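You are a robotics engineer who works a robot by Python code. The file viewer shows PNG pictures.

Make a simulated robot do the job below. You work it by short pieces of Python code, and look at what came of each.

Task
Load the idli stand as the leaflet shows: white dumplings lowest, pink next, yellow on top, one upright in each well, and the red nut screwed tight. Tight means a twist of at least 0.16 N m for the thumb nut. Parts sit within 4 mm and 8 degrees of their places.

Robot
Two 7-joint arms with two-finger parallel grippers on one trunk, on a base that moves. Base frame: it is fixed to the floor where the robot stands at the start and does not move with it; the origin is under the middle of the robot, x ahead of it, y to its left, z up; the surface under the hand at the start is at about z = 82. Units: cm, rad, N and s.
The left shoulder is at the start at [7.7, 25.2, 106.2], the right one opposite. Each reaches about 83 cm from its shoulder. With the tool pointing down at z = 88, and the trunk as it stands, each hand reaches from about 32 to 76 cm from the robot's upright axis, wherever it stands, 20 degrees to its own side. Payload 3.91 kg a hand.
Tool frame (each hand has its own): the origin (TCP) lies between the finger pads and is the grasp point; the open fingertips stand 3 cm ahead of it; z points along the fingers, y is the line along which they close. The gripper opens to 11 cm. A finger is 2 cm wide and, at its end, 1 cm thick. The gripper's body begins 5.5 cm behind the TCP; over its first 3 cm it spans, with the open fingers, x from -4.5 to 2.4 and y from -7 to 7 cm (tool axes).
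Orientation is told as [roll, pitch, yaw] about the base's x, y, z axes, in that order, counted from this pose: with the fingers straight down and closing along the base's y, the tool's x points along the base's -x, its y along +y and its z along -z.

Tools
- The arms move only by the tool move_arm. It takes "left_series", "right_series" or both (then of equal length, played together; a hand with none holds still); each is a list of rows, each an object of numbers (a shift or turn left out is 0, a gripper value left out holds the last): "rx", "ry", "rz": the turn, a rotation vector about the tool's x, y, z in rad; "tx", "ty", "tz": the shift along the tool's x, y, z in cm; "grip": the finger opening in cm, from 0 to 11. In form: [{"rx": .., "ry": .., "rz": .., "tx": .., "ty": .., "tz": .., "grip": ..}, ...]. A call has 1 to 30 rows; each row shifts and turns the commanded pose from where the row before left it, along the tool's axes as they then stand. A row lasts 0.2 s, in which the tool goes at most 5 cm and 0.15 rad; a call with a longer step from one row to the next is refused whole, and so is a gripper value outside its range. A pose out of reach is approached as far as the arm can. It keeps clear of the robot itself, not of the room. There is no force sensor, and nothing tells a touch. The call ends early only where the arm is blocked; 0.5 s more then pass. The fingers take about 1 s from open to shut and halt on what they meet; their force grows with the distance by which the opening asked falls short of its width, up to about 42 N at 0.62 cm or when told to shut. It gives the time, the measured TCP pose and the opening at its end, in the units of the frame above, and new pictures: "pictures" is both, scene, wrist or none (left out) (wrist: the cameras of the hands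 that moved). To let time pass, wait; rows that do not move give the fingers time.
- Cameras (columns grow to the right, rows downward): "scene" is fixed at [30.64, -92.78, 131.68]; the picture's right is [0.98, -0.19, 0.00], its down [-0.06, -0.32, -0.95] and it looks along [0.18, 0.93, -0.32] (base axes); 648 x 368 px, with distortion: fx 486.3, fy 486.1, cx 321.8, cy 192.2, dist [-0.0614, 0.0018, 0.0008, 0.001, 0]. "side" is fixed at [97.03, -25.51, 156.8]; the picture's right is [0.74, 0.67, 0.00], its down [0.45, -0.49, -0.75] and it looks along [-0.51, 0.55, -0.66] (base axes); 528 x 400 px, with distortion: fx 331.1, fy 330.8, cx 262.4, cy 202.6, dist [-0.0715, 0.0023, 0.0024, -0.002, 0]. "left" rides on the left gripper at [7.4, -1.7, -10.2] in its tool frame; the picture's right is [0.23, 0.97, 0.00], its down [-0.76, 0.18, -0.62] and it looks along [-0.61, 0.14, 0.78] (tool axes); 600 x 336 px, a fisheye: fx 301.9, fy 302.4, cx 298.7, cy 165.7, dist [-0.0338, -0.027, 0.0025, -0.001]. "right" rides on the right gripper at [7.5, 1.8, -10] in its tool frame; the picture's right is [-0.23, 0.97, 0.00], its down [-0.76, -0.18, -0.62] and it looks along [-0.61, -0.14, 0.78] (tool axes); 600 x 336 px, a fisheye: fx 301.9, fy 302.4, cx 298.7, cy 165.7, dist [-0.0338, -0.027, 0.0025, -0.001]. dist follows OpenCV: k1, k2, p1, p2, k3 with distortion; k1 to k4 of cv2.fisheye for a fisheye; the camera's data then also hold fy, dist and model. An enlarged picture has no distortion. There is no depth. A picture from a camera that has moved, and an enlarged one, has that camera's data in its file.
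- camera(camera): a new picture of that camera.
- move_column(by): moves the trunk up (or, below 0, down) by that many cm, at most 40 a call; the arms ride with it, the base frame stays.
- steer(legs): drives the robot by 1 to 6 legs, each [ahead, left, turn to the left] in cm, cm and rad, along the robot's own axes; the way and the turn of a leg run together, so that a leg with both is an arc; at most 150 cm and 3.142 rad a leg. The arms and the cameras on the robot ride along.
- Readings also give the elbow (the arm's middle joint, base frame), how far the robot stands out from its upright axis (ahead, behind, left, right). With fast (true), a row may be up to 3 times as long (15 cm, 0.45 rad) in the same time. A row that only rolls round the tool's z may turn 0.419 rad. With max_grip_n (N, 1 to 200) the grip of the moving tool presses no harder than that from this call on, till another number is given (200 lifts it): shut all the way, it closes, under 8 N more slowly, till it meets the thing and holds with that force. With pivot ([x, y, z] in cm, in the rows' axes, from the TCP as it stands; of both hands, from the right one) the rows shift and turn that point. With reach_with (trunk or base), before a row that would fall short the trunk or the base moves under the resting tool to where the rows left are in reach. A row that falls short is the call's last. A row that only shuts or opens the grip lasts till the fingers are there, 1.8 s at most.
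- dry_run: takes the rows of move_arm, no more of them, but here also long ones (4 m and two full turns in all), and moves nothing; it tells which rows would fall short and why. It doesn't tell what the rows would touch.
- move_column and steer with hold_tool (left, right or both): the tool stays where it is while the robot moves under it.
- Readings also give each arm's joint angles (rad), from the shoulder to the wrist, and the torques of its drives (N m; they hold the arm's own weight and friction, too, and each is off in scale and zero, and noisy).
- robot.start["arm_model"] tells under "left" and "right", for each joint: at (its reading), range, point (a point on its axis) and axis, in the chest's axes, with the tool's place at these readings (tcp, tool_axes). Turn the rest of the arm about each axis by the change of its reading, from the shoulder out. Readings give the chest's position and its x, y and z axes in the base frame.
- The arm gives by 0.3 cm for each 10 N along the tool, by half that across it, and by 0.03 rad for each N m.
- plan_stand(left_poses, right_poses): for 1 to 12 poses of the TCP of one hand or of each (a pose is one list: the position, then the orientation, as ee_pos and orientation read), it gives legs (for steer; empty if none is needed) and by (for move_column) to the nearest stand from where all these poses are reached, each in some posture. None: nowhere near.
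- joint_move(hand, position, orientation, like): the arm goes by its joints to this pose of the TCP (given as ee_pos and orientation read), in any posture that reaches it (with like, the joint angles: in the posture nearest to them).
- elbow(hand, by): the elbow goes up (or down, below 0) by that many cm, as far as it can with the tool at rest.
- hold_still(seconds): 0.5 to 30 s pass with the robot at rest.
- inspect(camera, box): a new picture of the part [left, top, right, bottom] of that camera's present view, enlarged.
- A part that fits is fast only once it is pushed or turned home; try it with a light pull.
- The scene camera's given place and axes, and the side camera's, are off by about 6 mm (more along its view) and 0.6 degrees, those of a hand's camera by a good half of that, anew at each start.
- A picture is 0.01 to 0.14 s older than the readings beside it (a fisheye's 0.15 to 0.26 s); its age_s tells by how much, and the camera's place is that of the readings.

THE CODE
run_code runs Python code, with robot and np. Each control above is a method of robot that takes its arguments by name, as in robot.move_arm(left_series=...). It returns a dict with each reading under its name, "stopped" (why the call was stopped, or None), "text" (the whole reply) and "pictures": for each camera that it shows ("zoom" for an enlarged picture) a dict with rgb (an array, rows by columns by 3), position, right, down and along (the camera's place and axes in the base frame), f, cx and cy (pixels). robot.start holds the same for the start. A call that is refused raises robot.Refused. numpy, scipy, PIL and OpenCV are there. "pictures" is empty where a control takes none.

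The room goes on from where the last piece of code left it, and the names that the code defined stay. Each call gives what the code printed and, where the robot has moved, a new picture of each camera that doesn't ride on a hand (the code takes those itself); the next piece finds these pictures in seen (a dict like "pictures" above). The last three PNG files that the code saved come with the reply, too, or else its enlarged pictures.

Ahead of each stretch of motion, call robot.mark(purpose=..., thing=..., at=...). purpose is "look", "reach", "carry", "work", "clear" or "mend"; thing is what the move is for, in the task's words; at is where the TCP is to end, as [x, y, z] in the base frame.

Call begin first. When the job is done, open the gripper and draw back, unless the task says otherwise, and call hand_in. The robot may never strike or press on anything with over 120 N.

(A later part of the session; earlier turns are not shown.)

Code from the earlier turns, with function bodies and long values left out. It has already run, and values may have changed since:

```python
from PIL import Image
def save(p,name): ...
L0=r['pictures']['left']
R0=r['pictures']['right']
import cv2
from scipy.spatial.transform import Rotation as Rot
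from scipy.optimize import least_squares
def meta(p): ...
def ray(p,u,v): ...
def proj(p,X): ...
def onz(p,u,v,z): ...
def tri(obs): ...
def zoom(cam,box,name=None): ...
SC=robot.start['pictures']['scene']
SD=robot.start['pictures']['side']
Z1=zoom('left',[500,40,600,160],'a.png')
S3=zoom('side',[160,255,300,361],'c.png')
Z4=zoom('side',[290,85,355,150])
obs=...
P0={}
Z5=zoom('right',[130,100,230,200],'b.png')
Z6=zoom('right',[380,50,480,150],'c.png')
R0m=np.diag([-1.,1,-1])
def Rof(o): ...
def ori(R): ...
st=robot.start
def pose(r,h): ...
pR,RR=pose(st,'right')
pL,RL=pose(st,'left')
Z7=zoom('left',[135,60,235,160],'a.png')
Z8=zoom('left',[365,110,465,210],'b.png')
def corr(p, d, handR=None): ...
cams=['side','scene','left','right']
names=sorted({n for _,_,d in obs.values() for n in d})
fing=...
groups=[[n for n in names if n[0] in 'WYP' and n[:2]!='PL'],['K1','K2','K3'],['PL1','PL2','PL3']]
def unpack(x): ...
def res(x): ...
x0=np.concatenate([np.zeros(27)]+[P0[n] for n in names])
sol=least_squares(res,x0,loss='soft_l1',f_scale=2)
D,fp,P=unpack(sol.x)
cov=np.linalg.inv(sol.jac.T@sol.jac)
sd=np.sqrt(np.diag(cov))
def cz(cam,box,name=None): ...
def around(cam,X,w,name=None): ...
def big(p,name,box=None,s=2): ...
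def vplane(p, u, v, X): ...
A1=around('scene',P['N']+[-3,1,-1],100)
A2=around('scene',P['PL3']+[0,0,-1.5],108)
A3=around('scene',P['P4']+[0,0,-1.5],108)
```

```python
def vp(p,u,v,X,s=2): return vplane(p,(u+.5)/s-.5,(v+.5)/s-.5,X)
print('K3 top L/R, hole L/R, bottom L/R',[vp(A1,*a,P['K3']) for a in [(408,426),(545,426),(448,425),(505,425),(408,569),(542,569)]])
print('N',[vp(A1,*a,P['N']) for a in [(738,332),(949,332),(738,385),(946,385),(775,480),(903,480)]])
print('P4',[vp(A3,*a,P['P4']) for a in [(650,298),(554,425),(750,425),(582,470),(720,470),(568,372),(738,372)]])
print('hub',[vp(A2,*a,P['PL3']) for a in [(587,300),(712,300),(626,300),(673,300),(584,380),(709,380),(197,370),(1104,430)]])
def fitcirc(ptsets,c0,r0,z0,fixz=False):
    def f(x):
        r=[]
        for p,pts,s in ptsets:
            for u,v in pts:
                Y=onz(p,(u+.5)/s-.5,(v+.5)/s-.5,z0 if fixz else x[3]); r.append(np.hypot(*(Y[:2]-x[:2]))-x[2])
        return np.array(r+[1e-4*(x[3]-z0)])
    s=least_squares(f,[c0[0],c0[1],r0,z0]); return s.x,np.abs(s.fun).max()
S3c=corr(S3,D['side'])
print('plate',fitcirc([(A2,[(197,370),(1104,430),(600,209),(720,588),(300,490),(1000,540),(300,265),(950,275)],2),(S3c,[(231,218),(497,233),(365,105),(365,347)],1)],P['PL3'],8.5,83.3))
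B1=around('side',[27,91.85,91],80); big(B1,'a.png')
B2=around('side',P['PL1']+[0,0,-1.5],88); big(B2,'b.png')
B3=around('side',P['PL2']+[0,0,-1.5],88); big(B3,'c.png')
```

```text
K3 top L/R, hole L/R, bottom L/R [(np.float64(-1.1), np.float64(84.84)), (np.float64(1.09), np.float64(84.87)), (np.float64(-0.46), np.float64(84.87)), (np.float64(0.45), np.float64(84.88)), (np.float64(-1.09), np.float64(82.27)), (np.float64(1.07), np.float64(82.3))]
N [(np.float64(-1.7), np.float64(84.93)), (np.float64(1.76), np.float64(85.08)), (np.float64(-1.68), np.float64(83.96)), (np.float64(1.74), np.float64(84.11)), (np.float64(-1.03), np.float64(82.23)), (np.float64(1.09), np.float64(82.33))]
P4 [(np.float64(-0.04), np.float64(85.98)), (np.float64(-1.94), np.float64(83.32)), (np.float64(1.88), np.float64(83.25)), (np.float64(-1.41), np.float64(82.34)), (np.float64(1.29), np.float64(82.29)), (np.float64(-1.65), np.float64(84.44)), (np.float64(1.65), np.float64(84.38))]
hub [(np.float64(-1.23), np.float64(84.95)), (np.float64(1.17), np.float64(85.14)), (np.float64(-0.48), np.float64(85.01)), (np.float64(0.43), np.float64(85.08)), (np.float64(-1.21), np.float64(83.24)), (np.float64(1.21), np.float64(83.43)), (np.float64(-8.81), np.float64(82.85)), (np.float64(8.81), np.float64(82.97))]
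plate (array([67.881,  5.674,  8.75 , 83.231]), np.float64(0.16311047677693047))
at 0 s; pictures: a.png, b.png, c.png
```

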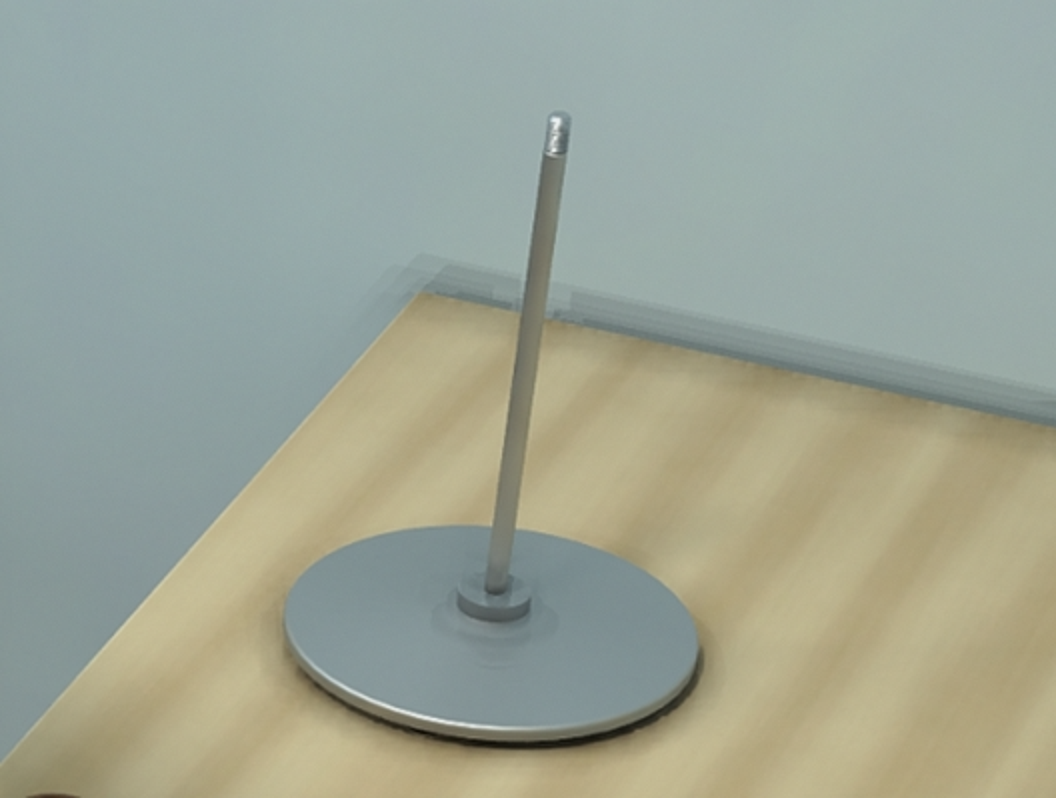

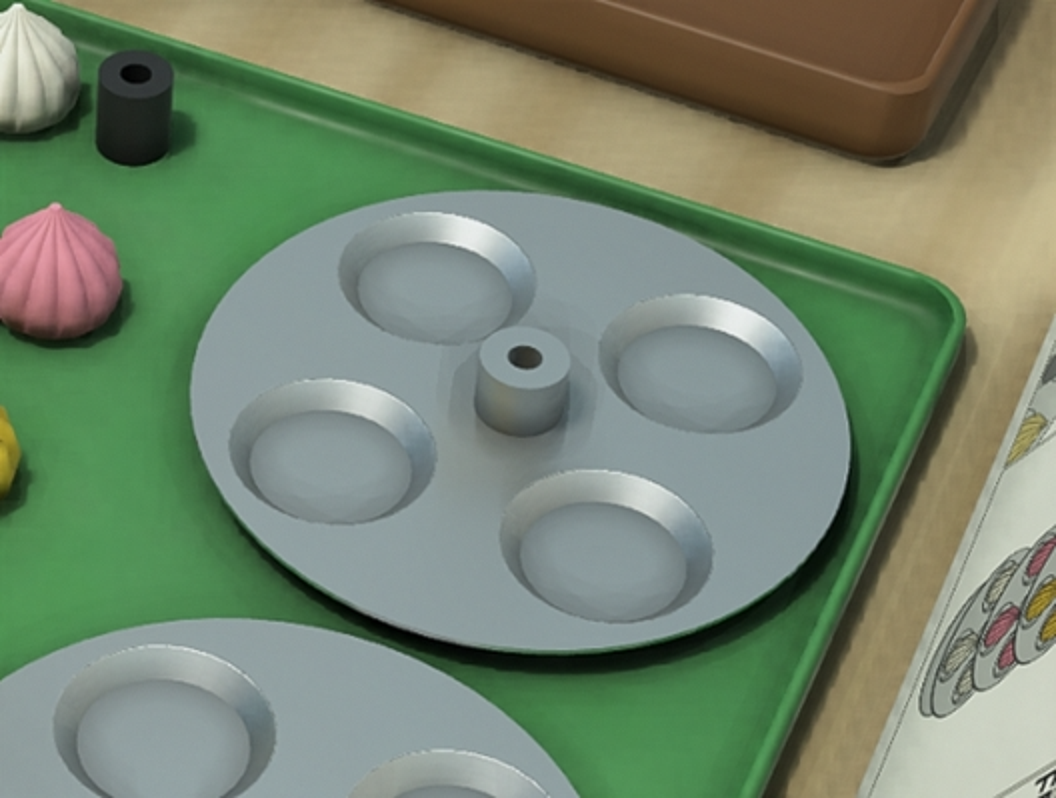

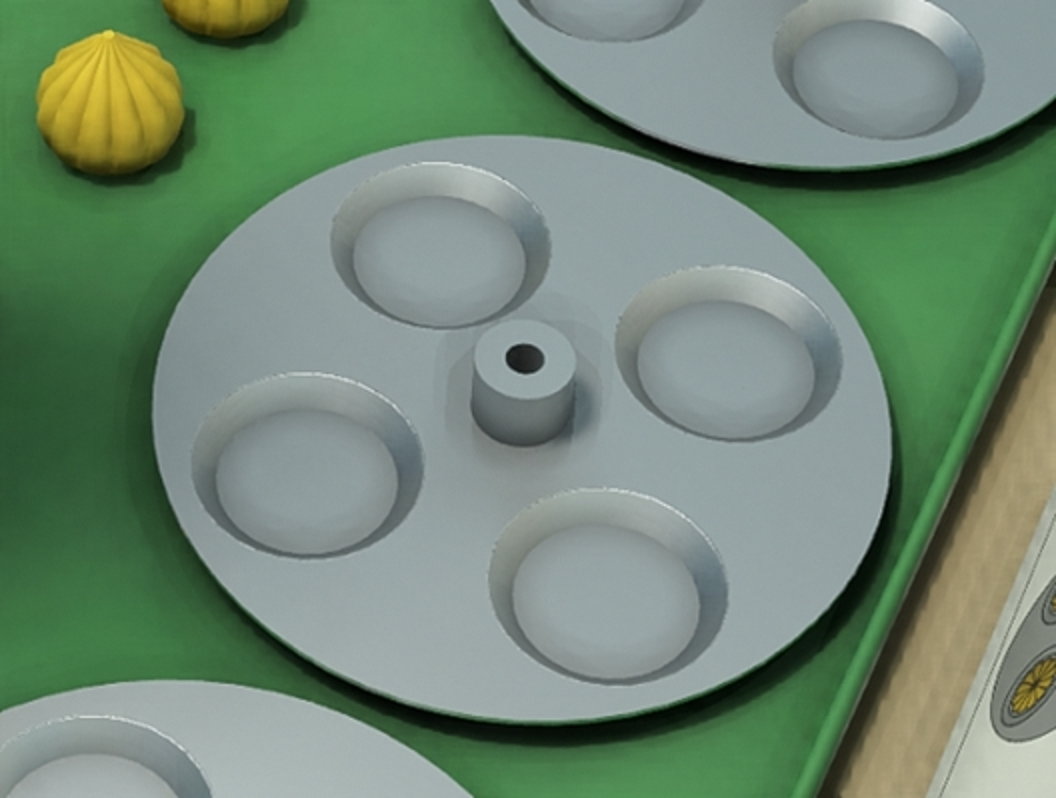

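```python
def oz(p,u,v,z,s=2): return onz(p,(u+.5)/s-.5,(v+.5)/s-.5,z)
def wells(p,cs,c,z=83.25):
    for u,v in cs:
        Y=oz(p,u,v,z)-c; print('  well r %.2f ang %.1f'%(np.hypot(*Y[:2]),np.degrees(np.arctan2(Y[1],Y[0]))))
print('PL1');wells(B2,[(437,278),(700,363),(333,450),(606,545)],P['PL1'])
print('PL2');wells(B3,[(441,245),(729,353),(308,465),(608,586)],P['PL2'])
print('PL3');wells(A2,[(376,348),(694,280),(923,423),(593,499)],P['PL3'])
print('well rim',fitcirc([(B3,[(489,580),(728,592),(602,488),(612,686)],2)],[66,20],2.6,83.25,True))
print('well bottom',fitcirc([(B3,[(513,597),(699,604),(604,524),(607,680)],2)],[66,20],2.6,82.55,True))
RB=P['RB']
print('rod',[vp(B1,*a,RB) for a in [(560,111),(543,153),(567,155),(485,585),(507,588),(457,590),(531,595),(457,603),(531,607),(285,615),(700,640)]])
print('table corners',[oz(SD if 0 else corr(SD,D['side']),u,v,82,1).round(1) for u,v in [(314,104),(128,317),(438,132),(252,398),(392,398)]])
print('brown tray',[oz(corr(SD,D['side']),u,v,85,1).round(1) for u,v in [(282,145),(357,164),(345,194),(262,168)]])
print('leaflet',tri([(corr(SD,D['side']),425,157),(corr(SC,D['scene']),380,100)]),tri([(corr(SD,D['side']),404,267),(corr(SC,D['scene']),471,121)]),oz(corr(SD,D['side']),315,309,82,1))
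print(robot.plan_stand(left_poses=[[27,91.85,108,0,0,1.2],[27,91.85,88,0,0,1.2],[57.9,41.2,87,0,0,0.5],[67.8,5.7,87,0,0,0]]))
print(robot.plan_stand(left_poses=[[27,91.85,108,0,0,1.2],[27,91.85,88,0,0,1.2],[57.9,41.2,87,0,0,0.5]]))
```

```text
PL1
  well r 5.44 ang 150.5
  well r 5.42 ang 61.3
  well r 5.34 ang -120.2
  well r 5.34 ang -29.1
PL2
  well r 5.35 ang 150.6
  well r 5.41 ang 60.2
  well r 5.38 ang -118.9
  well r 5.45 ang -29.4
PL3
  well r 5.39 ang 151.1
  well r 5.31 ang 60.4
  well r 5.40 ang -29.9
  well r 5.40 ang -119.6
well rim (array([67.545, 20.807,  2.736, 83.25 ]), np.float64(0.008317307150857545))
well bottom (array([67.495, 20.859,  2.153, 82.55 ]), np.float64(0.016600039029529334))
rod [(np.float64(-0.01), np.float64(101.5)), (np.float64(-0.38), np.float64(100.04)), (np.float64(0.41), np.float64(100.04)), (np.float64(-0.4), np.float64(84.13)), (np.float64(0.38), np.float64(84.1)), (np.float64(-1.36), np.float64(83.83)), (np.float64(1.26), np.float64(83.92)), (np.float64(-1.3), np.float64(83.31)), (np.float64(1.31), np.float64(83.45)), (np.float64(-7.37), np.float64(82.15)), (np.float64(7.37), np.float64(82.82))]
table corners [array([  7.3, 115.4,  82. ]), array([ 44.6, -16.3,  82. ]), array([ 67.5, 132.3,  82. ]), array([80. , -8.9, 82. ]), array([102.2,  10.6,  82. ])]
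brown tray [array([24.3, 67.9, 85. ]), array([54.3, 77. , 85. ]), array([60.4, 58.1, 85. ]), array([29.2, 50.2, 85. ])]
leaflet (array([ 80.224,  60.005, 108.393]), [0.1032304409510987, 0.10323044095110494]) (array([ 91.798,  19.989, 108.634]), [0.011998050426111337, 0.011998050426116442]) [77.463 16.985 82.   ]
{'stopped': None, 'text': 'legs: [[7.5, 15.0, 0.0], [0.0, 0.0, -0.262]]\nby: 0.0', 'legs': [[7.5, 15.0, 0.0], [0.0, 0.0, -0.262]], 'by': 0.0, 'pictures': {}}
{'stopped': None, 'text': 'legs: [[0.0, 22.5, 0.0]]\nby: 0.0', 'legs': [[0.0, 22.5, 0.0]], 'by': 0.0, 'pictures': {}}
at 0 s; pictures: scene, side
```

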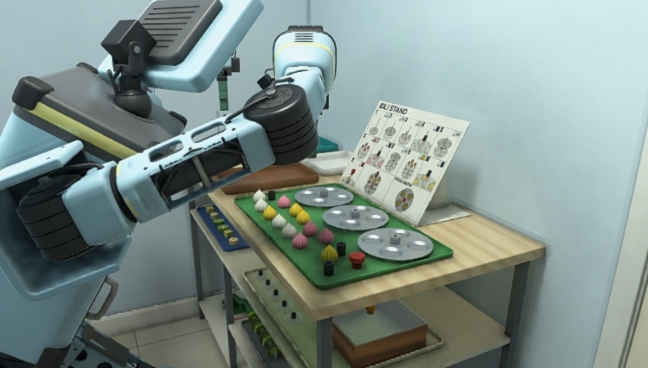

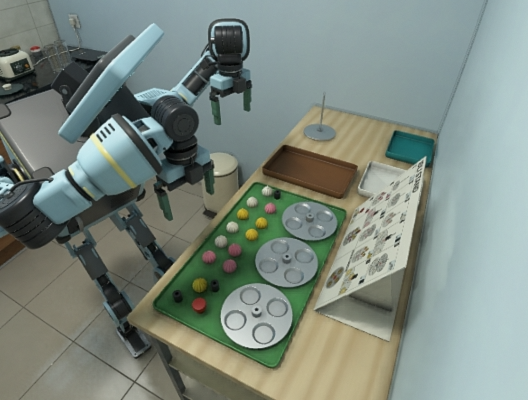

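```python
E1=cz('side',[40,190,240,400]); big(E1,'a.png')
E2=cz('scene',[0,170,350,368]); big(E2,'b.png')
E3=cz('side',[140,120,290,240]); big(E3,'c.png')
```

```text
at 0 s; pictures: a.png, b.png, c.png
```

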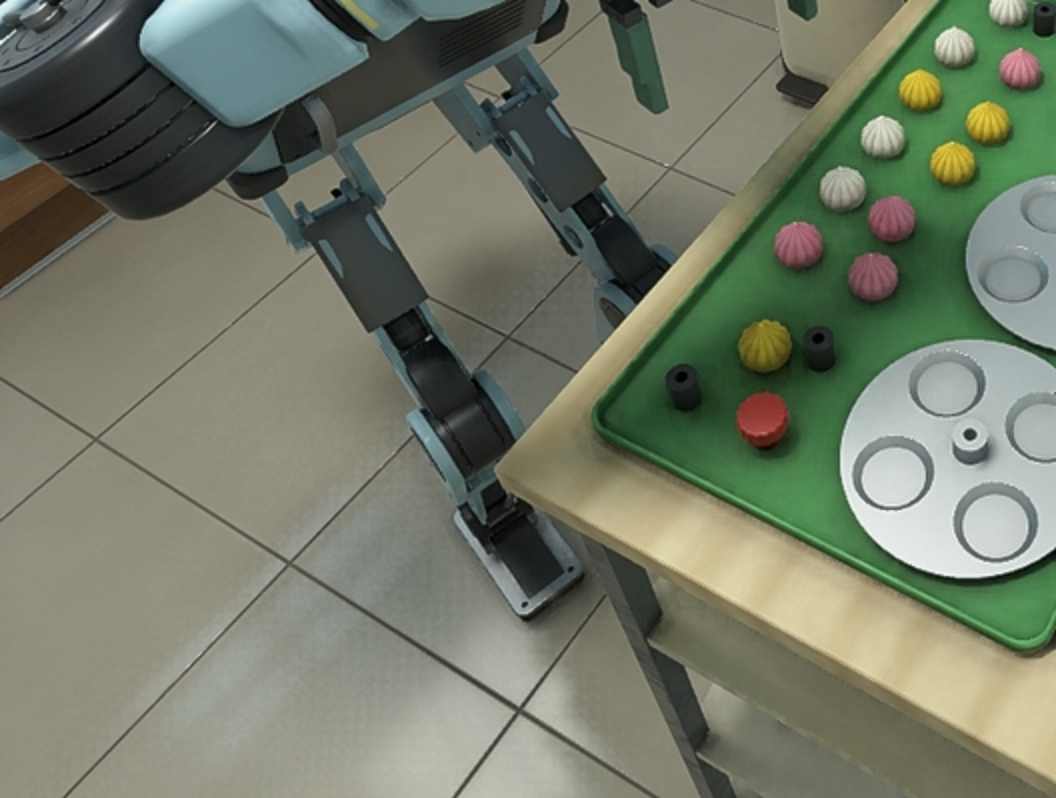

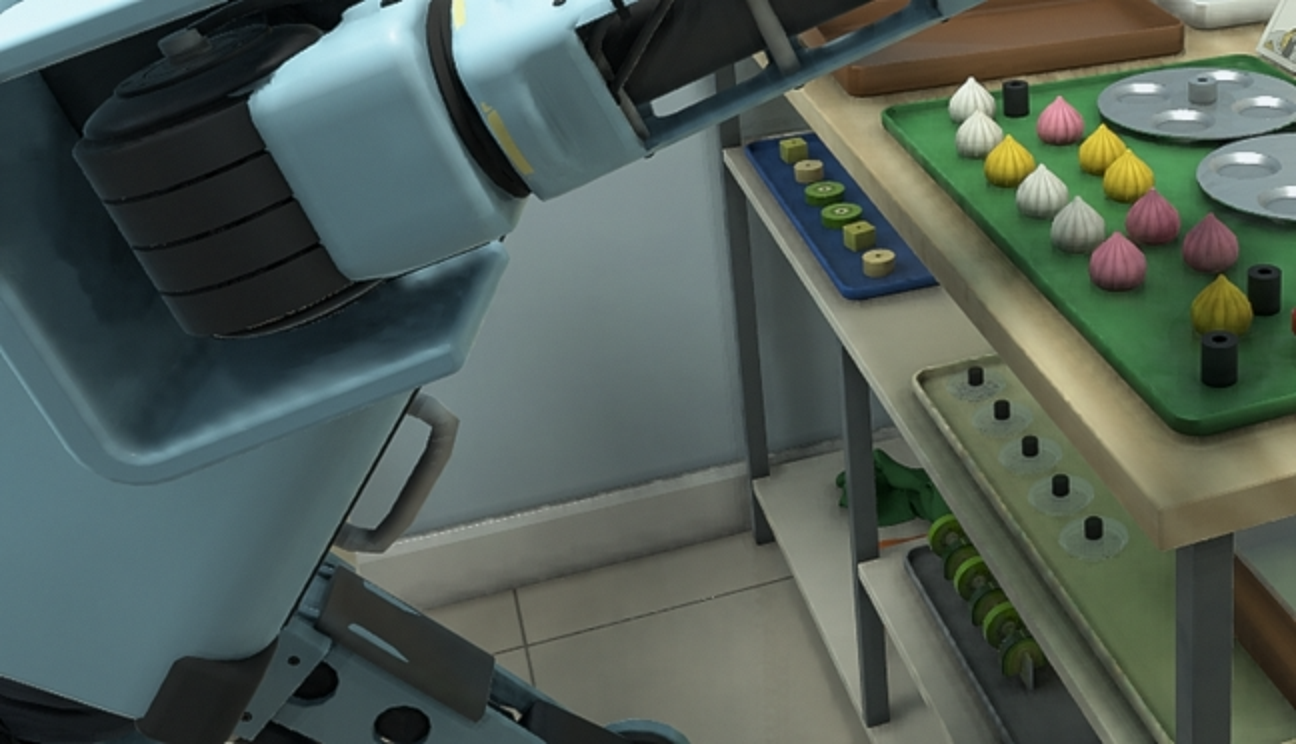

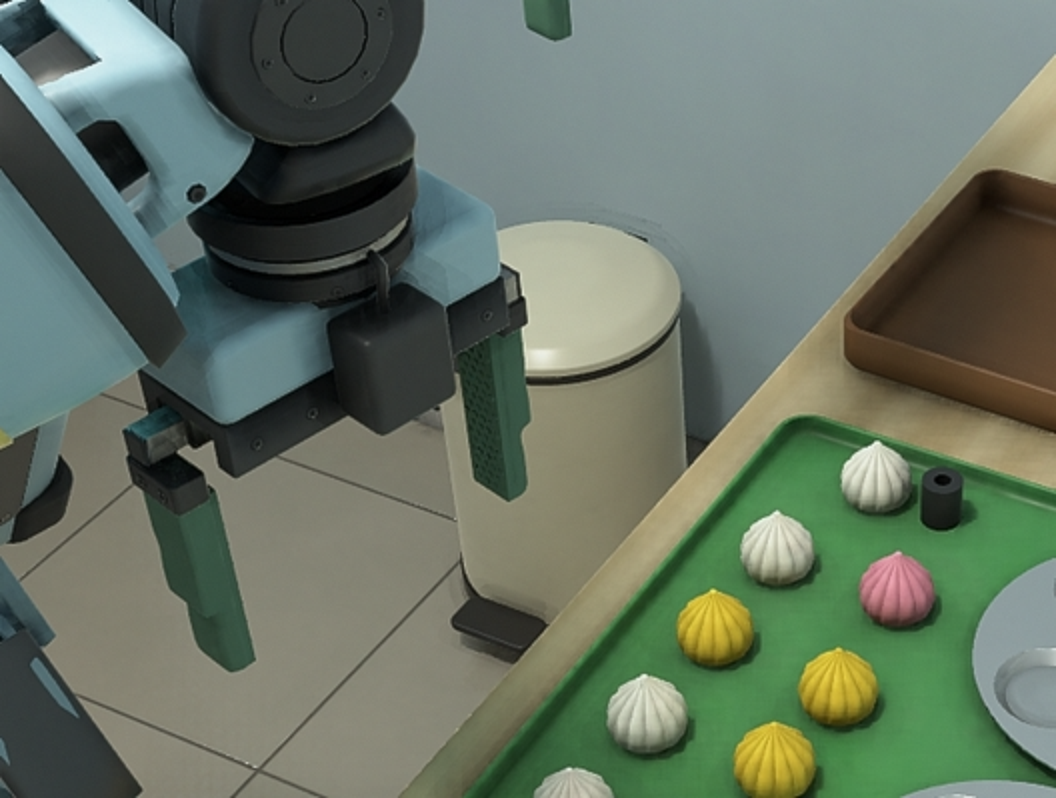

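```python
print('knee',tri([(E1,465/2,425/2),(E2,640/2,775/2)]))
print('toe',oz(E1,528,618,0),oz(E1,583,578,0),'knee front',vplane(E2,692/2,750/2,np.array([15,-10,45.])))
print('bin',oz(E3,512,660,3),oz(E3,452,622,3))
AM=st['arm_model']
def fk(h,q):
    m=AM[h]; T=np.eye(4); pts=[];axs=[]
    for i in range(7):
        a=np.array(m['axis'][i]);a/=np.linalg.norm(a);p=np.array(m['point'][i])
        pts.append(T[:3,:3]@p+T[:3,3]);axs.append(T[:3,:3]@a)
        R=Rot.from_rotvec(a*(q[i]-m['at'][i])).as_matrix(); M=np.eye(4);M[:3,:3]=R;M[:3,3]=p-R@p; T=T@M
    return T[:3,:3]@np.array(m['tcp'])+T[:3,3], T[:3,:3]@np.array(m['tool_axes']).T, np.array(pts),np.array(axs)
def chest(x,y,hd,c0=(5.7,-0.31,107.25),pitch=0.563):
    Rz=Rot.from_euler('z',hd).as_matrix()
    return np.array([x,y,0])+Rz@np.array(c0), Rz@Rot.from_euler('y',pitch).as_matrix()
cp,cR=chest(.34,.37,0)
p,R,pts,_=fk('left',st['left_joint angles']); print(cp+cR@p,(cR@R).round(2),cp+cR@pts[3])
def ik(h,ch,p,R,q0,it=100,mid=0.0):
    cp,cR=ch; pt=cR.T@(np.array(p)-cp); Rt=cR.T@R; q=np.array(q0,float); rg=np.array(AM[h]['range']); 
    for k in range(it):
        a,B,pts,ax=fk(h,q)
        e=np.concatenate([(pt-a)/30,Rot.from_matrix(Rt@B.T).as_rotvec()])
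        J=np.concatenate([np.cross(ax,a-pts)/30,ax],1).T
        Ji=J.T@np.linalg.inv(J@J.T+1e-3*np.eye(6))
        dq=Ji@e
        if mid and k<it-8:
            z=(q-rg.mean(1))/((rg[:,1]-rg[:,0])/2); dq+=-(np.eye(7)-Ji@J)@(mid*z**5)
        elif np.linalg.norm(e)<1e-4: break
        dq*=min(1,0.4/max(np.abs(dq).max(),1e-9)); q=np.clip(q+dq,rg[:,0],rg[:,1])
    return q,np.linalg.norm(e[:3])*30,np.linalg.norm(e[3:]),cp+cR@pts[3]
def Rt(yaw,tilt=0.,flip=False):
    # fingers lean forward (toward yaw) by tilt; flip = camera on the far/top side
    R=Rot.from_euler('z',yaw).as_matrix()@Rot.from_euler('y',-tilt).as_matrix()@R0m
    return R@Rot.from_euler('z',np.pi).as_matrix() if flip else R
print(Rt(0,0.8).round(2))
```

```text
knee (array([ 19.281, -11.948,  61.681]), [4.394126292822175, 4.394126292822178])
toe [  8.639 -15.283   0.   ] [ 9.409 -7.56   0.   ] knee front (np.float64(3.89), np.float64(64.62))
bin [-33.449  70.14    3.   ] [-42.278  69.699   3.   ]
[ 30.225  36.15  114.539] [[-1.  0.  0.]
 [ 0.  1. -0.]
 [-0. -0. -1.]] [  7.768  54.349 122.63 ]
[[-0.7   0.    0.72]
 [ 0.    1.    0.  ]
 [-0.72  0.   -0.7 ]]
at 0 s; pictures: none, as the robot has not moved
```

```python
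def draw(p,pts,name,s=2,col=(255,0,0),lines=None,box=None):
    im=cv2.resize(p['rgb'],None,fx=s,fy=s,interpolation=cv2.INTER_CUBIC).copy()
    if pts is not None and len(pts):
        for u,v in proj(p,pts): cv2.circle(im,(int(round(((u+.5)*s-.5)*16)),int(round(((v+.5)*s-.5)*16))),32,col,-1,cv2.LINE_AA,4)
    for L in (lines or []):
        uv=np.round(((proj(p,L)+.5)*s-.5)*16).astype(np.int32); cv2.polylines(im,[uv],False,col,1,cv2.LINE_AA,4)
    if box: im=im[box[1]:box[3],box[0]:box[2]]
    Image.fromarray(im).save(name)
def boxl(p,R,x,y,z):
    c=lambda i,j,k:p+R@np.array([x[i],y[j],z[k]])
    return [[c(0,0,k),c(1,0,k),c(1,1,k),c(0,1,k),c(0,0,k)] for k in (0,1)]+[[c(i,j,0),c(i,j,1)] for i in (0,1) for j in (0,1)]
G1=cz('scene',[190,20,350,120]); draw(G1,[pL,pR,L0['position'],R0['position']],'a.png',lines=boxl(pL,RL,(-4.5,2.4),(-7,7),(-5.5,-8.5)))
G2=cz('side',[175,40,290,130]); draw(G2,[pL,L0['position']],'b.png',lines=boxl(pL,RL,(-4.5,2.4),(-7,7),(-5.5,-8.5)))
G3=cz('side',[130,130,250,230]); draw(G3,[pR,R0['position']],'c.png',lines=boxl(pR,RR,(-4.5,2.4),(-7,7),(-5.5,-8.5)))
```

```text
at 0 s; pictures: a.png, b.png, c.png
```

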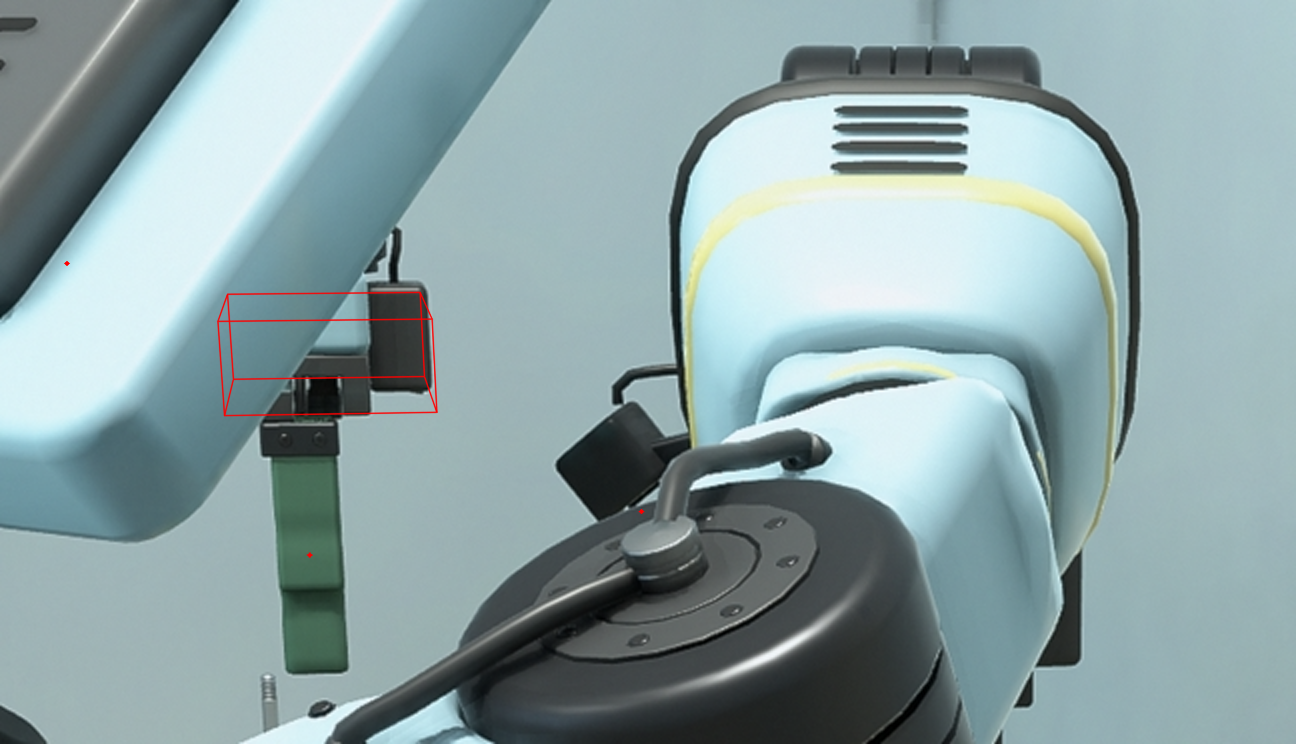

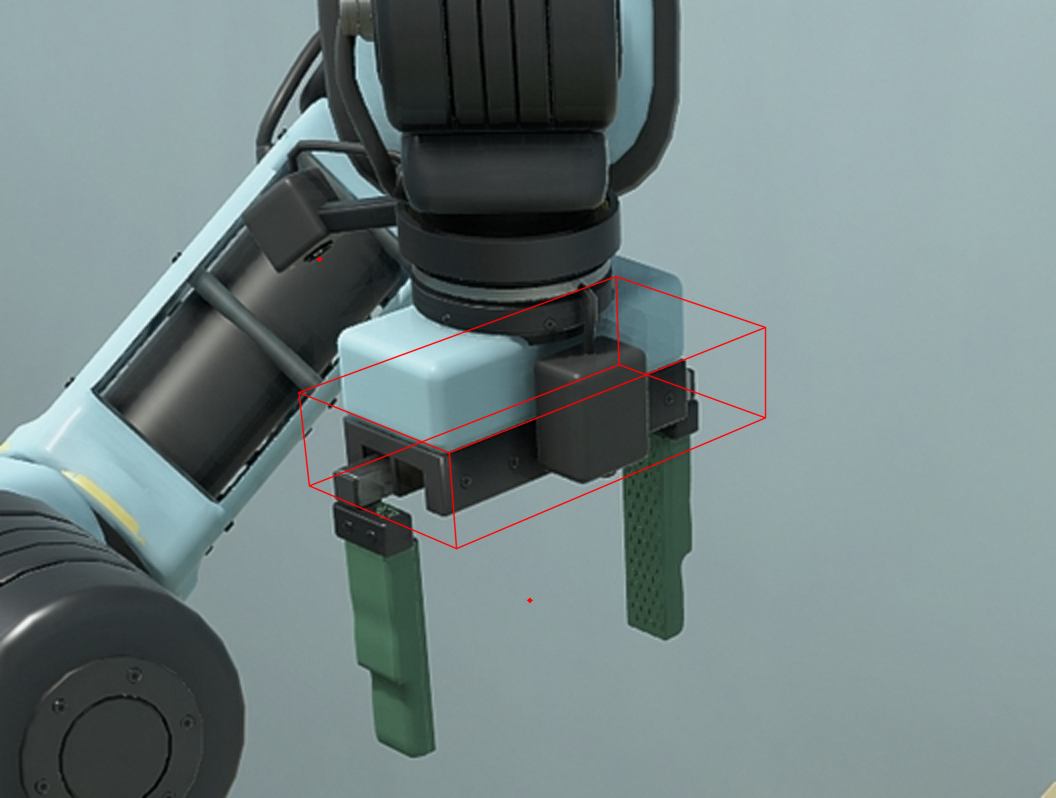

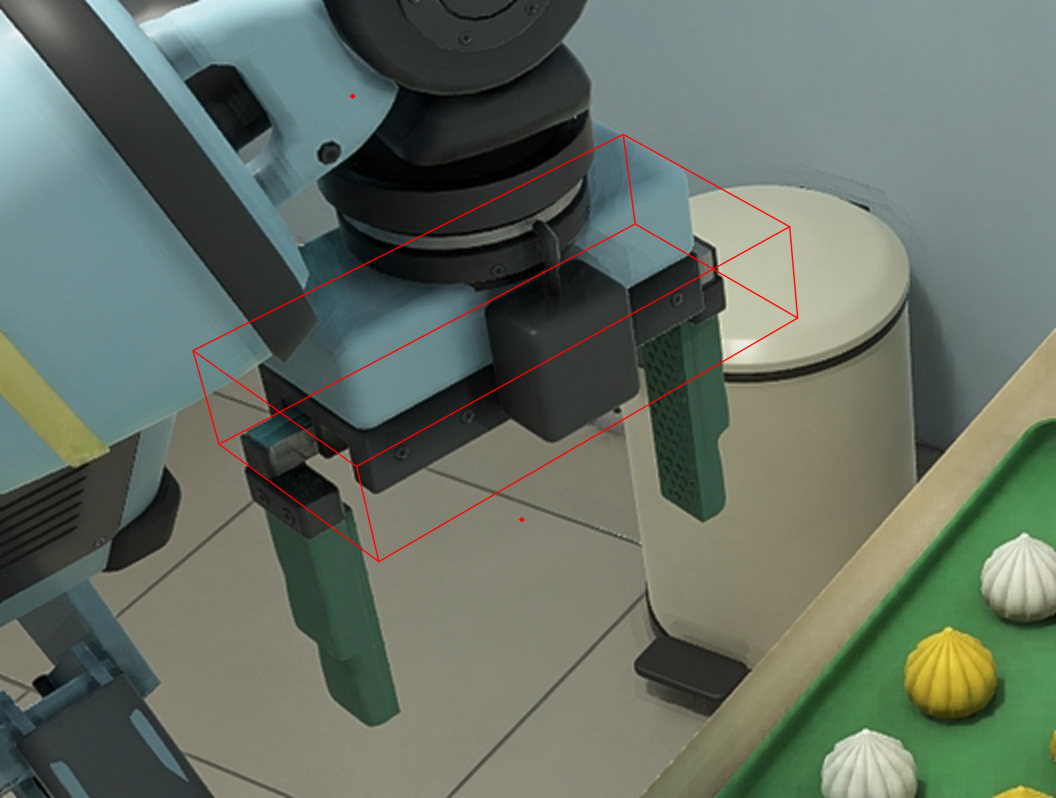

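```python
G4=zoom('scene',[190,100,260,140]); big(G4,'a.png')
print(proj(corr(G4,D['scene']),P['RT'])*2+.5)
d2r=np.radians
ROD=P['RT'][:2].copy()
def score(ch,poses,q0):
    out=[]
    for name,p,R in poses:
        best=None
        for qi in q0:
            q,ep,er,el=ik('left',ch,p,R,qi,it=50,mid=0.15)
            rg=np.array(AM['left']['range']); m=np.minimum(q-rg[:,0],rg[:,1]-q)
            s=min(m.min(),1)-ep-er*10
            if best is None or s>best[0]: best=(s,name,q,ep,el)
        out.append(best)
    return out
def mk(flip):
    T=d2r(48); ps=[]
    for n,yw in (('PL1',-10),('PL3',-20),('K3',-30)):
        R=Rt(d2r(yw),T,flip); ps.append((n,np.array([*P[n][:2],83.4])-R@np.array([0,0,3.]),R))
    R=Rt(d2r(75),T,flip)
    for z in (85,104): ps.append(('rod%d'%z,np.array([*ROD,z])-R@np.array([0,0,3.]),R))
    return ps
vert=[('nut',[*P['N'][:2],86.5],Rt(d2r(-30))),('nutup',[*P['N'][:2],95],Rt(d2r(-30))),('W1',[*P['W1'][:2],86],Rt(0)),('screw',[*ROD,107],Rt(d2r(60)))]
qs=[np.array([1.2,0.8,0.,1.2,0,1.,0]),np.array(st['left_joint angles'])]
import time;t=time.time()
for b in [(5,20,-0.1)]:
    ch=chest(*b); print(b,'shoulder',ch[0]+ch[1]@np.array([2,25.2,0]))
    for o in score(ch,mk(False)+mk(True)+vert,qs): print('%.2f'%o[0],o[1],o[2].round(2),'%.2f'%o[3],o[4].round(0))
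print(time.time()-t)
```

```text
[[495.768 202.343]]
(5, 20, -0.1) shoulder [ 14.839  44.028 106.183]
0.09 PL1 [-0.55  2.06  0.72  2.43 -2.72  1.03 -1.43] 0.00 [ 34.  71. 112.]
0.34 PL3 [ 1.42 -0.06 -0.92  1.52  0.11 -1.45  0.74] 0.00 [41. 37. 86.]
0.15 K3 [ 1.3  -0.25 -1.18  1.73 -0.02 -1.66  0.87] 0.00 [36. 31. 84.]
0.28 rod85 [ 0.32  0.38  1.36  2.23  0.18 -1.69  0.29] 0.00 [10. 60. 77.]
0.30 rod104 [-0.81  0.8   1.96  2.17 -2.17  1.7  -2.15] 0.00 [ -3.  72. 103.]
0.09 PL1 [-0.38  2.19  0.51  2.43  0.37 -0.97 -1.25] 0.00 [ 36.  68. 116.]
0.38 PL3 [ 2.06  0.11 -1.72  1.52 -2.48  1.17  1.42] 0.00 [ 48.  41. 103.]
0.23 K3 [ 2.03 -0.17 -1.73  1.73  0.6  -1.43 -1.53] 0.00 [ 46.  32. 102.]
0.26 rod85 [-0.6   0.59  1.3   2.23 -2.61  1.36  1.13] 0.00 [-6. 67. 95.]
0.28 rod104 [-0.77  0.81  1.95  2.17 -2.19  1.73  0.97] 0.00 [ -3.  72. 102.]
-2.26 nut [ 2.01 -0.4  -1.32  0.67  1.27 -1.67  0.65] 1.95 [ 42.  25. 103.]
-3.46 nutup [ 2.22 -0.4  -1.36  0.61  1.47 -1.74  0.64] 2.98 [ 42.  25. 109.]
-1.94 W1 [ 1.75  1.19 -1.2   2.51  1.5  -1.69  1.44] 1.44 [ 32.  72. 102.]
0.14 screw [ 1.62  2.18 -0.88  1.38 -1.33  1.87 -2.65] 0.00 [  4.  74. 116.]
0.8348731994628906
at 0 s; pictures: a.png
```

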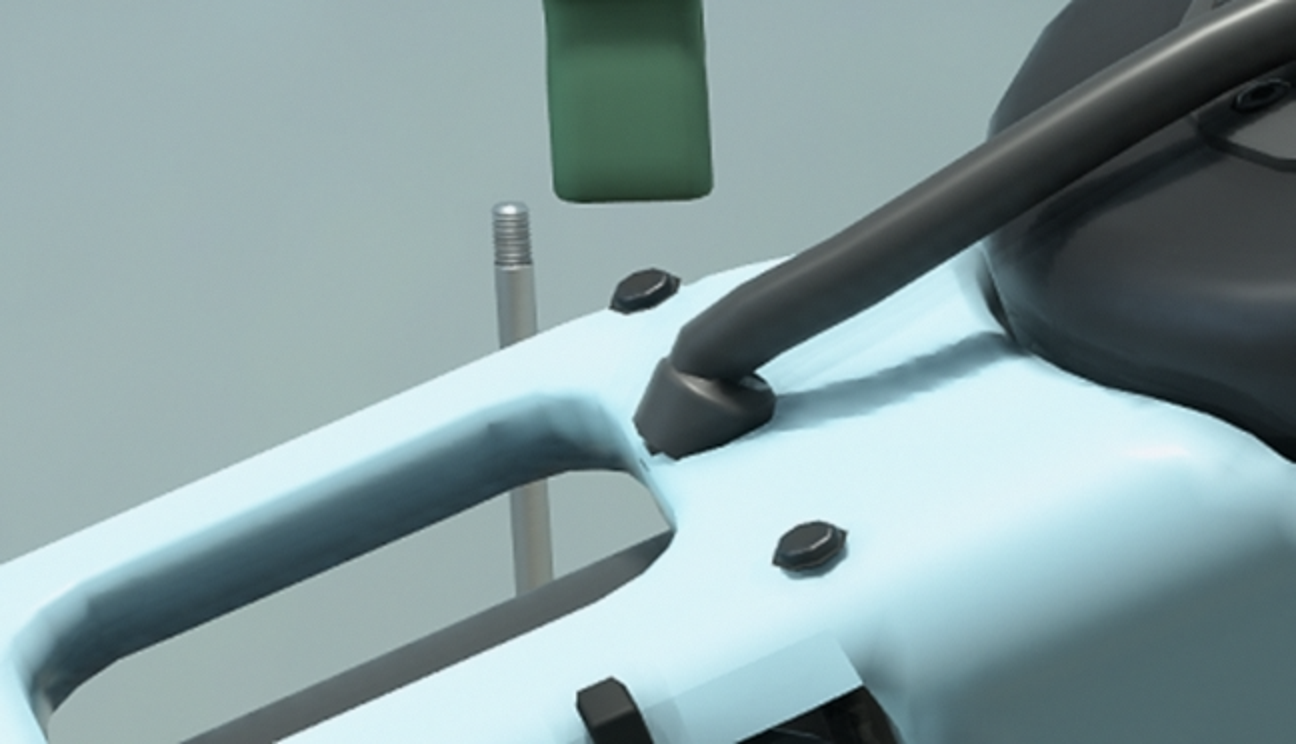

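```python
obs['G4']=(G4,'scene',dict(RT=(254.8,102.3)))
sol=least_squares(res,sol.x,loss='soft_l1',f_scale=2); D,fp,P=unpack(sol.x); print(sol.cost,P['RT'],P['RB'],P['PL1'],D['left'])
ROD=P['RT'][:2].copy()
def tp(xy,z,R,c=(-1,0,3.)): return np.array([xy[0],xy[1],z])-R@np.array(c)
def mk2():
    ps=[]
    for n,yw,T in (('PL1',-20,47),('PL3',-25,35),('K3',-40,35),('K1',-60,40)):
        R=Rt(d2r(yw),d2r(T),True); ps.append((n,tp(P[n],83.4,R),R))
    R=Rt(d2r(70),d2r(47),True)
    for z in (85,104): ps.append(('rod%d'%z,tp(ROD,z,R),R))
    ps+=[('nut',[*P['N'][:2],86.5],Rt(d2r(-30),0,1)),('Y4',[*P['Y4'][:2],86],Rt(d2r(34),0,1)),('W1',[*P['W1'][:2],86],Rt(0.3,0,1)),('W2',[*P['W2'][:2],95],Rt(0.3,0,1)),('screw',[*ROD,107],Rt(d2r(60),0,1)),('far',[*(ROD+[2.7,4.7]),88],Rt(d2r(20),0,1)),('farup',[*(ROD+[2.7,4.7]),106],Rt(d2r(20),0,1))]
    return ps
qs=[np.array([1.8,0.8,-1.2,1.5,-1.2,1.5,0.5]),np.array([0.717,2.033,0.552,2.103,-0.78,1.862,0.7])]
def standfor(sh,hd,c0,pitch):
    c,R=chest(0,0,hd,c0,pitch); s=c+R@np.array([2,25.2,0]); return sh[0]-s[0],sh[1]-s[1],hd
for c0,pitch in (((5.7,-0.31,107.25),0.563),((4.5,-.3,115),0.42)):
  for sh,hd in (((12,37),-0.25),((12,37),-0.45),((12,39),-0.35)):
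    b=standfor(sh,hd,c0,pitch); ch=chest(*b,c0,pitch); o=score(ch,mk2(),qs)
    print(c0[2],np.round(b,2),' '.join('%s %.2f'%(x[1],x[0]) for x in o))
for x in o: print('%.2f'%x[0],x[1],x[2].round(2),'%.2f'%x[3],x[4].round(0))
```

```text
22.267211276105055 [ 27.104  91.497 101.412] [27.105 91.495 84.074] [57.817 41.099 85.114] [ 0.142  0.025 -0.264  0.002 -0.005  0.005]
107.25 [-1.32 14.71 -0.25] PL1 0.28 PL3 0.75 K3 0.63 K1 0.16 rod85 0.35 rod104 0.36 nut 0.38 Y4 0.52 W1 0.06 W2 0.08 screw 0.33 far 0.62 farup -0.15
107.25 [-5.48 17.8  -0.45] PL1 0.28 PL3 0.74 K3 0.65 K1 0.16 rod85 0.35 rod104 0.25 nut 0.48 Y4 0.50 W1 0.06 W2 0.08 screw 0.20 far 0.49 farup -0.18
107.25 [-3.48 18.15 -0.35] PL1 0.26 PL3 0.75 K3 0.67 K1 0.12 rod85 0.34 rod104 0.33 nut 0.40 Y4 0.51 W1 0.05 W2 0.09 screw 0.21 far 0.50 farup 0.30
115 [-0.29 14.44 -0.25] PL1 0.37 PL3 0.65 K3 0.50 K1 0.24 rod85 0.21 rod104 0.46 nut 0.36 Y4 0.57 W1 0.11 W2 0.04 screw 0.37 far 0.66 farup 0.39
115 [-4.53 17.33 -0.45] PL1 0.37 PL3 0.64 K3 0.50 K1 0.24 rod85 0.17 rod104 0.21 nut 0.56 Y4 0.60 W1 0.11 W2 0.04 screw 0.21 far 0.53 farup 0.40
115 [-2.48 17.78 -0.35] PL1 0.35 PL3 0.66 K3 0.52 K1 0.21 rod85 0.15 rod104 0.42 nut 0.38 Y4 0.60 W1 0.10 W2 0.05 screw 0.24 far 0.58 farup 0.45
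0.35 PL1 [ 0.18  0.86  0.18  2.16 -2.51  1.06  0.38] 0.00 [19. 64. 93.]
0.66 PL3 [ 1.82  0.41 -1.68  1.3  -2.2   0.99  1.03] 0.00 [ 45.  38. 109.]
0.52 K3 [ 1.84  0.25 -1.75  1.66 -2.34  1.13  1.29] 0.00 [ 44.  33. 109.]
0.21 K1 [ 1.1   1.91 -1.4   2.3  -1.35  0.23 -0.64] 0.00 [ 19.  71. 121.]
0.15 rod85 [-0.49  0.39  1.31  1.93 -2.71  1.2   0.81] 0.00 [-4. 61. 95.]
0.42 rod104 [-0.73  0.6   1.78  2.   -2.37  1.56  0.77] 0.00 [ -3.  67. 104.]
0.38 nut [ 1.87 -0.02 -1.65  0.79 -1.61  1.43  0.64] 0.00 [ 42.  24. 110.]
0.60 Y4 [ 1.88  0.21 -1.69  1.29 -1.64  1.41  2.03] 0.00 [ 44.  31. 110.]
0.10 W1 [ 1.39  1.57 -1.34  2.41 -1.85  1.33  1.53] 0.00 [ 26.  69. 113.]
0.05 W2 [ 1.85  1.33 -1.43  2.46 -1.59  1.6   1.78] 0.00 [ 33.  65. 113.]
0.24 screw [ 1.35  2.33 -1.33  1.22 -1.09  1.49  0.33] 0.00 [  6.  69. 127.]
0.58 far [ 1.64  1.98 -1.89  0.89 -1.03  1.19 -0.52] 0.00 [ 13.  72. 117.]
0.45 farup [ 1.29  2.11 -1.3   0.84 -1.08  1.55 -0.53] 0.00 [ 12.  71. 124.]
at 0 s; pictures: none, as the robot has not moved
```

```python
robot.mark(purpose='reach',thing='first plate',at=[57.8,41.1,86])
r=robot.move_column(by=8); print(r['text'])
```

```text
time: 1.5
left_ee_pos: [30.27, 36.19, 122.4]
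left_orientation: [-0.002, 0.001, 0.0]
left_grip_width: 11.0
left_joint angles: [0.501, 2.018, 0.649, 2.068, -0.812, 1.878, -2.377]
left_joint torques: [6.44, 10.03, 5.1, -4.11, 0.12, 0.06, -0.05]
left_elbow: [7.85, 54.47, 130.32]
right_ee_pos: [47.11, 5.78, 117.33]
right_orientation: [-0.001, 0.0, -0.002]
right_grip_width: 10.98
right_joint angles: [2.316, -0.038, -1.246, 1.225, -1.393, 1.953, -1.796]
right_joint torques: [18.02, 1.82, 8.99, -1.95, -0.13, -0.01, 0.12]
right_elbow: [37.86, -21.19, 124.29]
trunk travel left (down, up): [-40.5, 10.9]
robot x, y, heading: [0.35, 0.37, -0.0]
stands out: [51.6, 28.9, 62.4, 31.2]
chest position: [4.44, 0.05, 115.05]
chest axes: [[0.8959, -0.0001, -0.4443], [0.0, 1.0, -0.0002], [0.4443, 0.0001, 0.8959]]
at 2 s; pictures: scene, side
```

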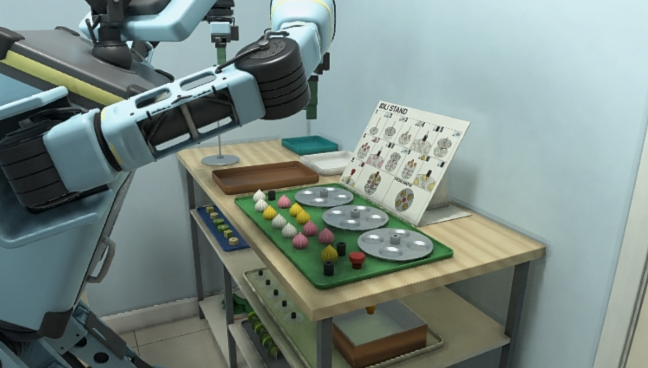

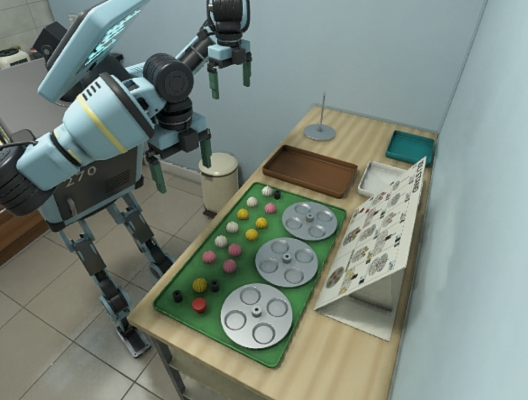

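```python
last=r
L1=robot.camera(camera='left')['pictures']['left']; print(meta(L1))
p1,R1=pose(r,'left'); print(R1.T@(L1['position']-p1))
print(repr(r['left_ee_pos']),repr(r['left_orientation']),repr(r['left_joint angles']),repr(L1['position'].tolist()),L1['right'].tolist())
def fkb(r,h='left'):
    cR=np.array(r['chest axes']).T; p,R,_,_=fk(h,r[h+'_joint angles']); return np.array(r['chest position'])+cR@p, cR@R
print(fkb(r)[0],fkb(st)[0],fkb(r,'right')[0],fkb(st,'right')[0])
c0=(4.09,-0.32,115.05);pitch=0.46
for sh,hd in (((10.5,38.5),-0.3),((10.5,37),-0.3),((11,38),-0.25),((11,38),-0.35)):
    b=standfor(sh,hd,c0,pitch); ch=chest(*b,c0,pitch); o=score(ch,mk2(),qs)
    print(c0[2],np.round(b,2),' '.join('%s %.2f'%(x[1],x[0]) for x in o))
G5=zoom('scene',[170,115,270,172]); big(G5,'a.png'); save(L1,'b.png')
```

```text
{'position': array([ 22.88,  34.45, 132.58]), 'right': array([-0.226,  0.974, -0.001]), 'down': array([0.763, 0.178, 0.622]), 'along': array([ 0.606,  0.14 , -0.783]), 'f': 301.9, 'cx': 298.7, 'cy': 165.7, 'fy': 302.4, 'dist': array([-0.034, -0.027,  0.003, -0.001]), 'model': 'fisheye', 'age_s': 0.198}
[  7.4    -1.76  -10.169]
[30.27, 36.19, 122.4] [-0.002, 0.001, 0.0] [0.501, 2.018, 0.649, 2.068, -0.812, 1.878, -2.377] [22.88, 34.45, 132.58] [-0.2259, 0.9742, -0.0012]
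[ 30.14   36.201 122.472] [ 30.225  36.15  114.54 ] [ 47.004   5.883 117.361] [ 47.097   5.908 109.328]
115.05 [-2.47 16.47 -0.3 ] PL1 0.38 PL3 0.69 K3 0.53 K1 0.26 rod85 0.20 rod104 0.45 nut 0.31 Y4 0.56 W1 0.15 W2 0.10 screw 0.32 far 0.69 farup 0.43
115.05 [-2.47 14.97 -0.3 ] PL1 0.42 PL3 0.67 K3 0.52 K1 0.29 rod85 0.21 rod104 0.45 nut 0.38 Y4 0.60 W1 0.16 W2 0.10 screw 0.36 far 0.60 farup 0.38
115.05 [-0.85 15.35 -0.25] PL1 0.39 PL3 0.67 K3 0.52 K1 0.25 rod85 0.23 rod104 0.47 nut 0.30 Y4 0.54 W1 0.14 W2 0.08 screw 0.36 far 0.73 farup 0.42
115.05 [-3.06 16.65 -0.35] PL1 0.39 PL3 0.67 K3 0.52 K1 0.25 rod85 0.17 rod104 0.44 nut 0.40 Y4 0.59 W1 0.14 W2 0.08 screw 0.28 far 0.65 farup 0.43
at 2 s; pictures: a.png, b.png
```

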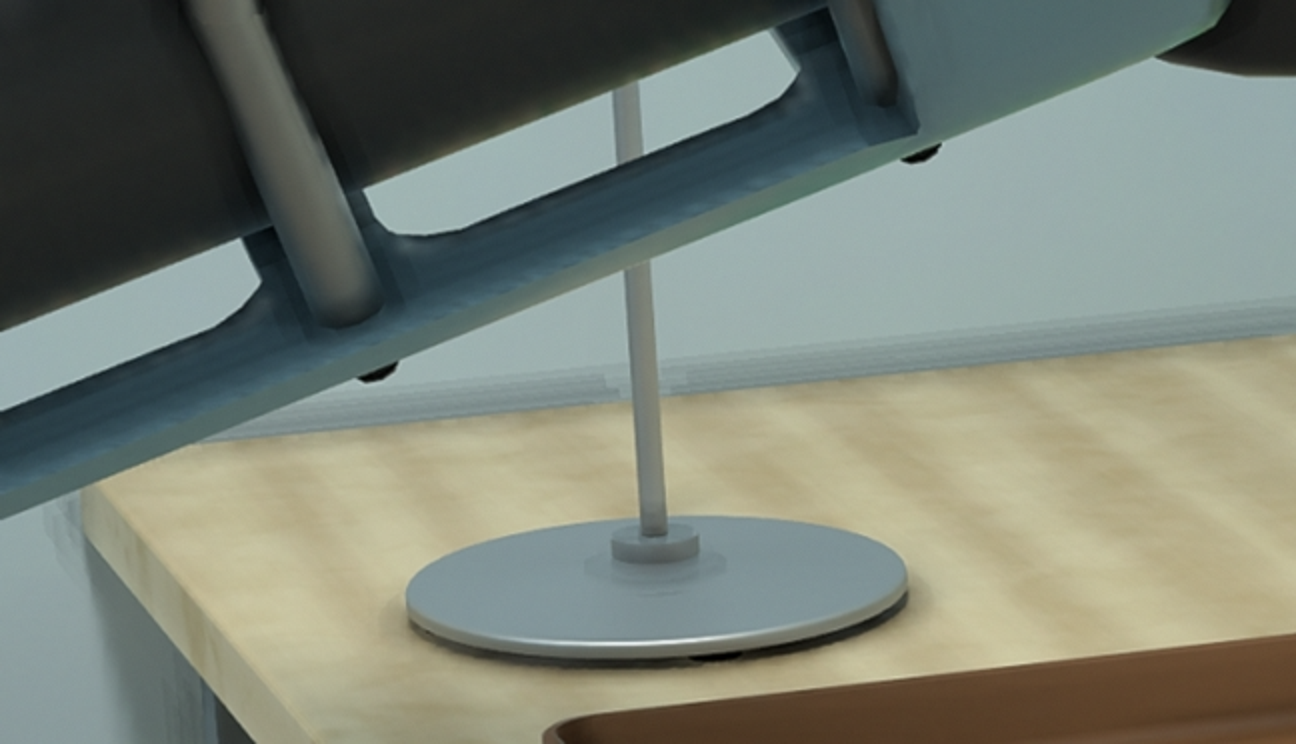

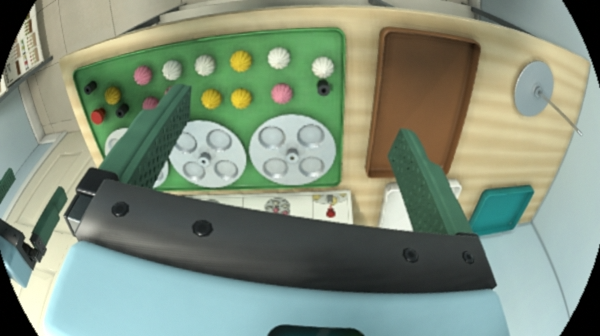

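```python
STOPS=[]
def rawaround(base,cam,X,w):
    q=corr(base,D[cam]); u,v=proj(q,X)[0]
    H,W=base['rgb'].shape[:2]; h=w*H/W if cam in('side','scene') else w
    l=np.clip(u-w/2,0,W-w); t=np.clip(v-h/2,0,H-h)
    return zoom(cam,[l,t,l+w,t+h])
def snap(r,targets,w=100,cam='left'):
    base=robot.camera(camera=cam)['pictures'][cam]; s={'r':r,'base':base,'z':{}}
    for n,X in targets.items():
        X=np.array(X,float); c=(X-base['position'])@base['along']
        if c<=0: continue
        u,v=proj(corr(base,D[cam]),X)[0]
        if 5<u<595 and 5<v<331: s['z'][n]=rawaround(base,cam,X,w)
    STOPS.append(s); return s
s=snap(last,{n:P[n] for n in ('PL1','PL2','K1','K2','K3','RB','RT')})
save(s['z']['PL1'],'a.png'); save(s['z']['RT'],'b.png')
robot.mark(purpose='reach',thing='first plate',at=[57.8,41.1,86])
r=robot.steer(legs=[[-4.7,14.7,-0.3]]); last=r; print(r['text'])
```

```text
time: 3.8
left_ee_pos: [37.16, 40.81, 122.51]
left_orientation: [0.0, 0.002, -0.302]
left_grip_width: 11.0
left_joint angles: [0.501, 2.019, 0.651, 2.066, -0.812, 1.878, -2.377]
left_joint torques: [6.41, 9.26, 4.87, -3.93, 0.04, -0.05, -0.01]
left_elbow: [21.6, 64.86, 130.21]
right_ee_pos: [44.27, 6.86, 117.36]
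right_orientation: [-0.001, 0.0, -0.303]
right_grip_width: 10.98
right_joint angles: [2.316, -0.04, -1.246, 1.223, -1.393, 1.953, -1.796]
right_joint torques: [18.11, 2.28, 8.37, -1.73, -0.18, -0.05, 0.17]
right_elbow: [27.29, -16.26, 124.55]
trunk travel left (down, up): [-40.4, 11.0]
robot x, y, heading: [-2.54, 15.45, -0.302]
stands out: [51.5, 28.9, 62.4, 31.1]
chest position: [1.92, 13.95, 115.07]
chest axes: [[0.8552, -0.2674, -0.444], [0.2982, 0.9545, -0.0004], [0.4239, -0.132, 0.896]]
at 4 s; pictures: scene, side, a.png, b.png
```

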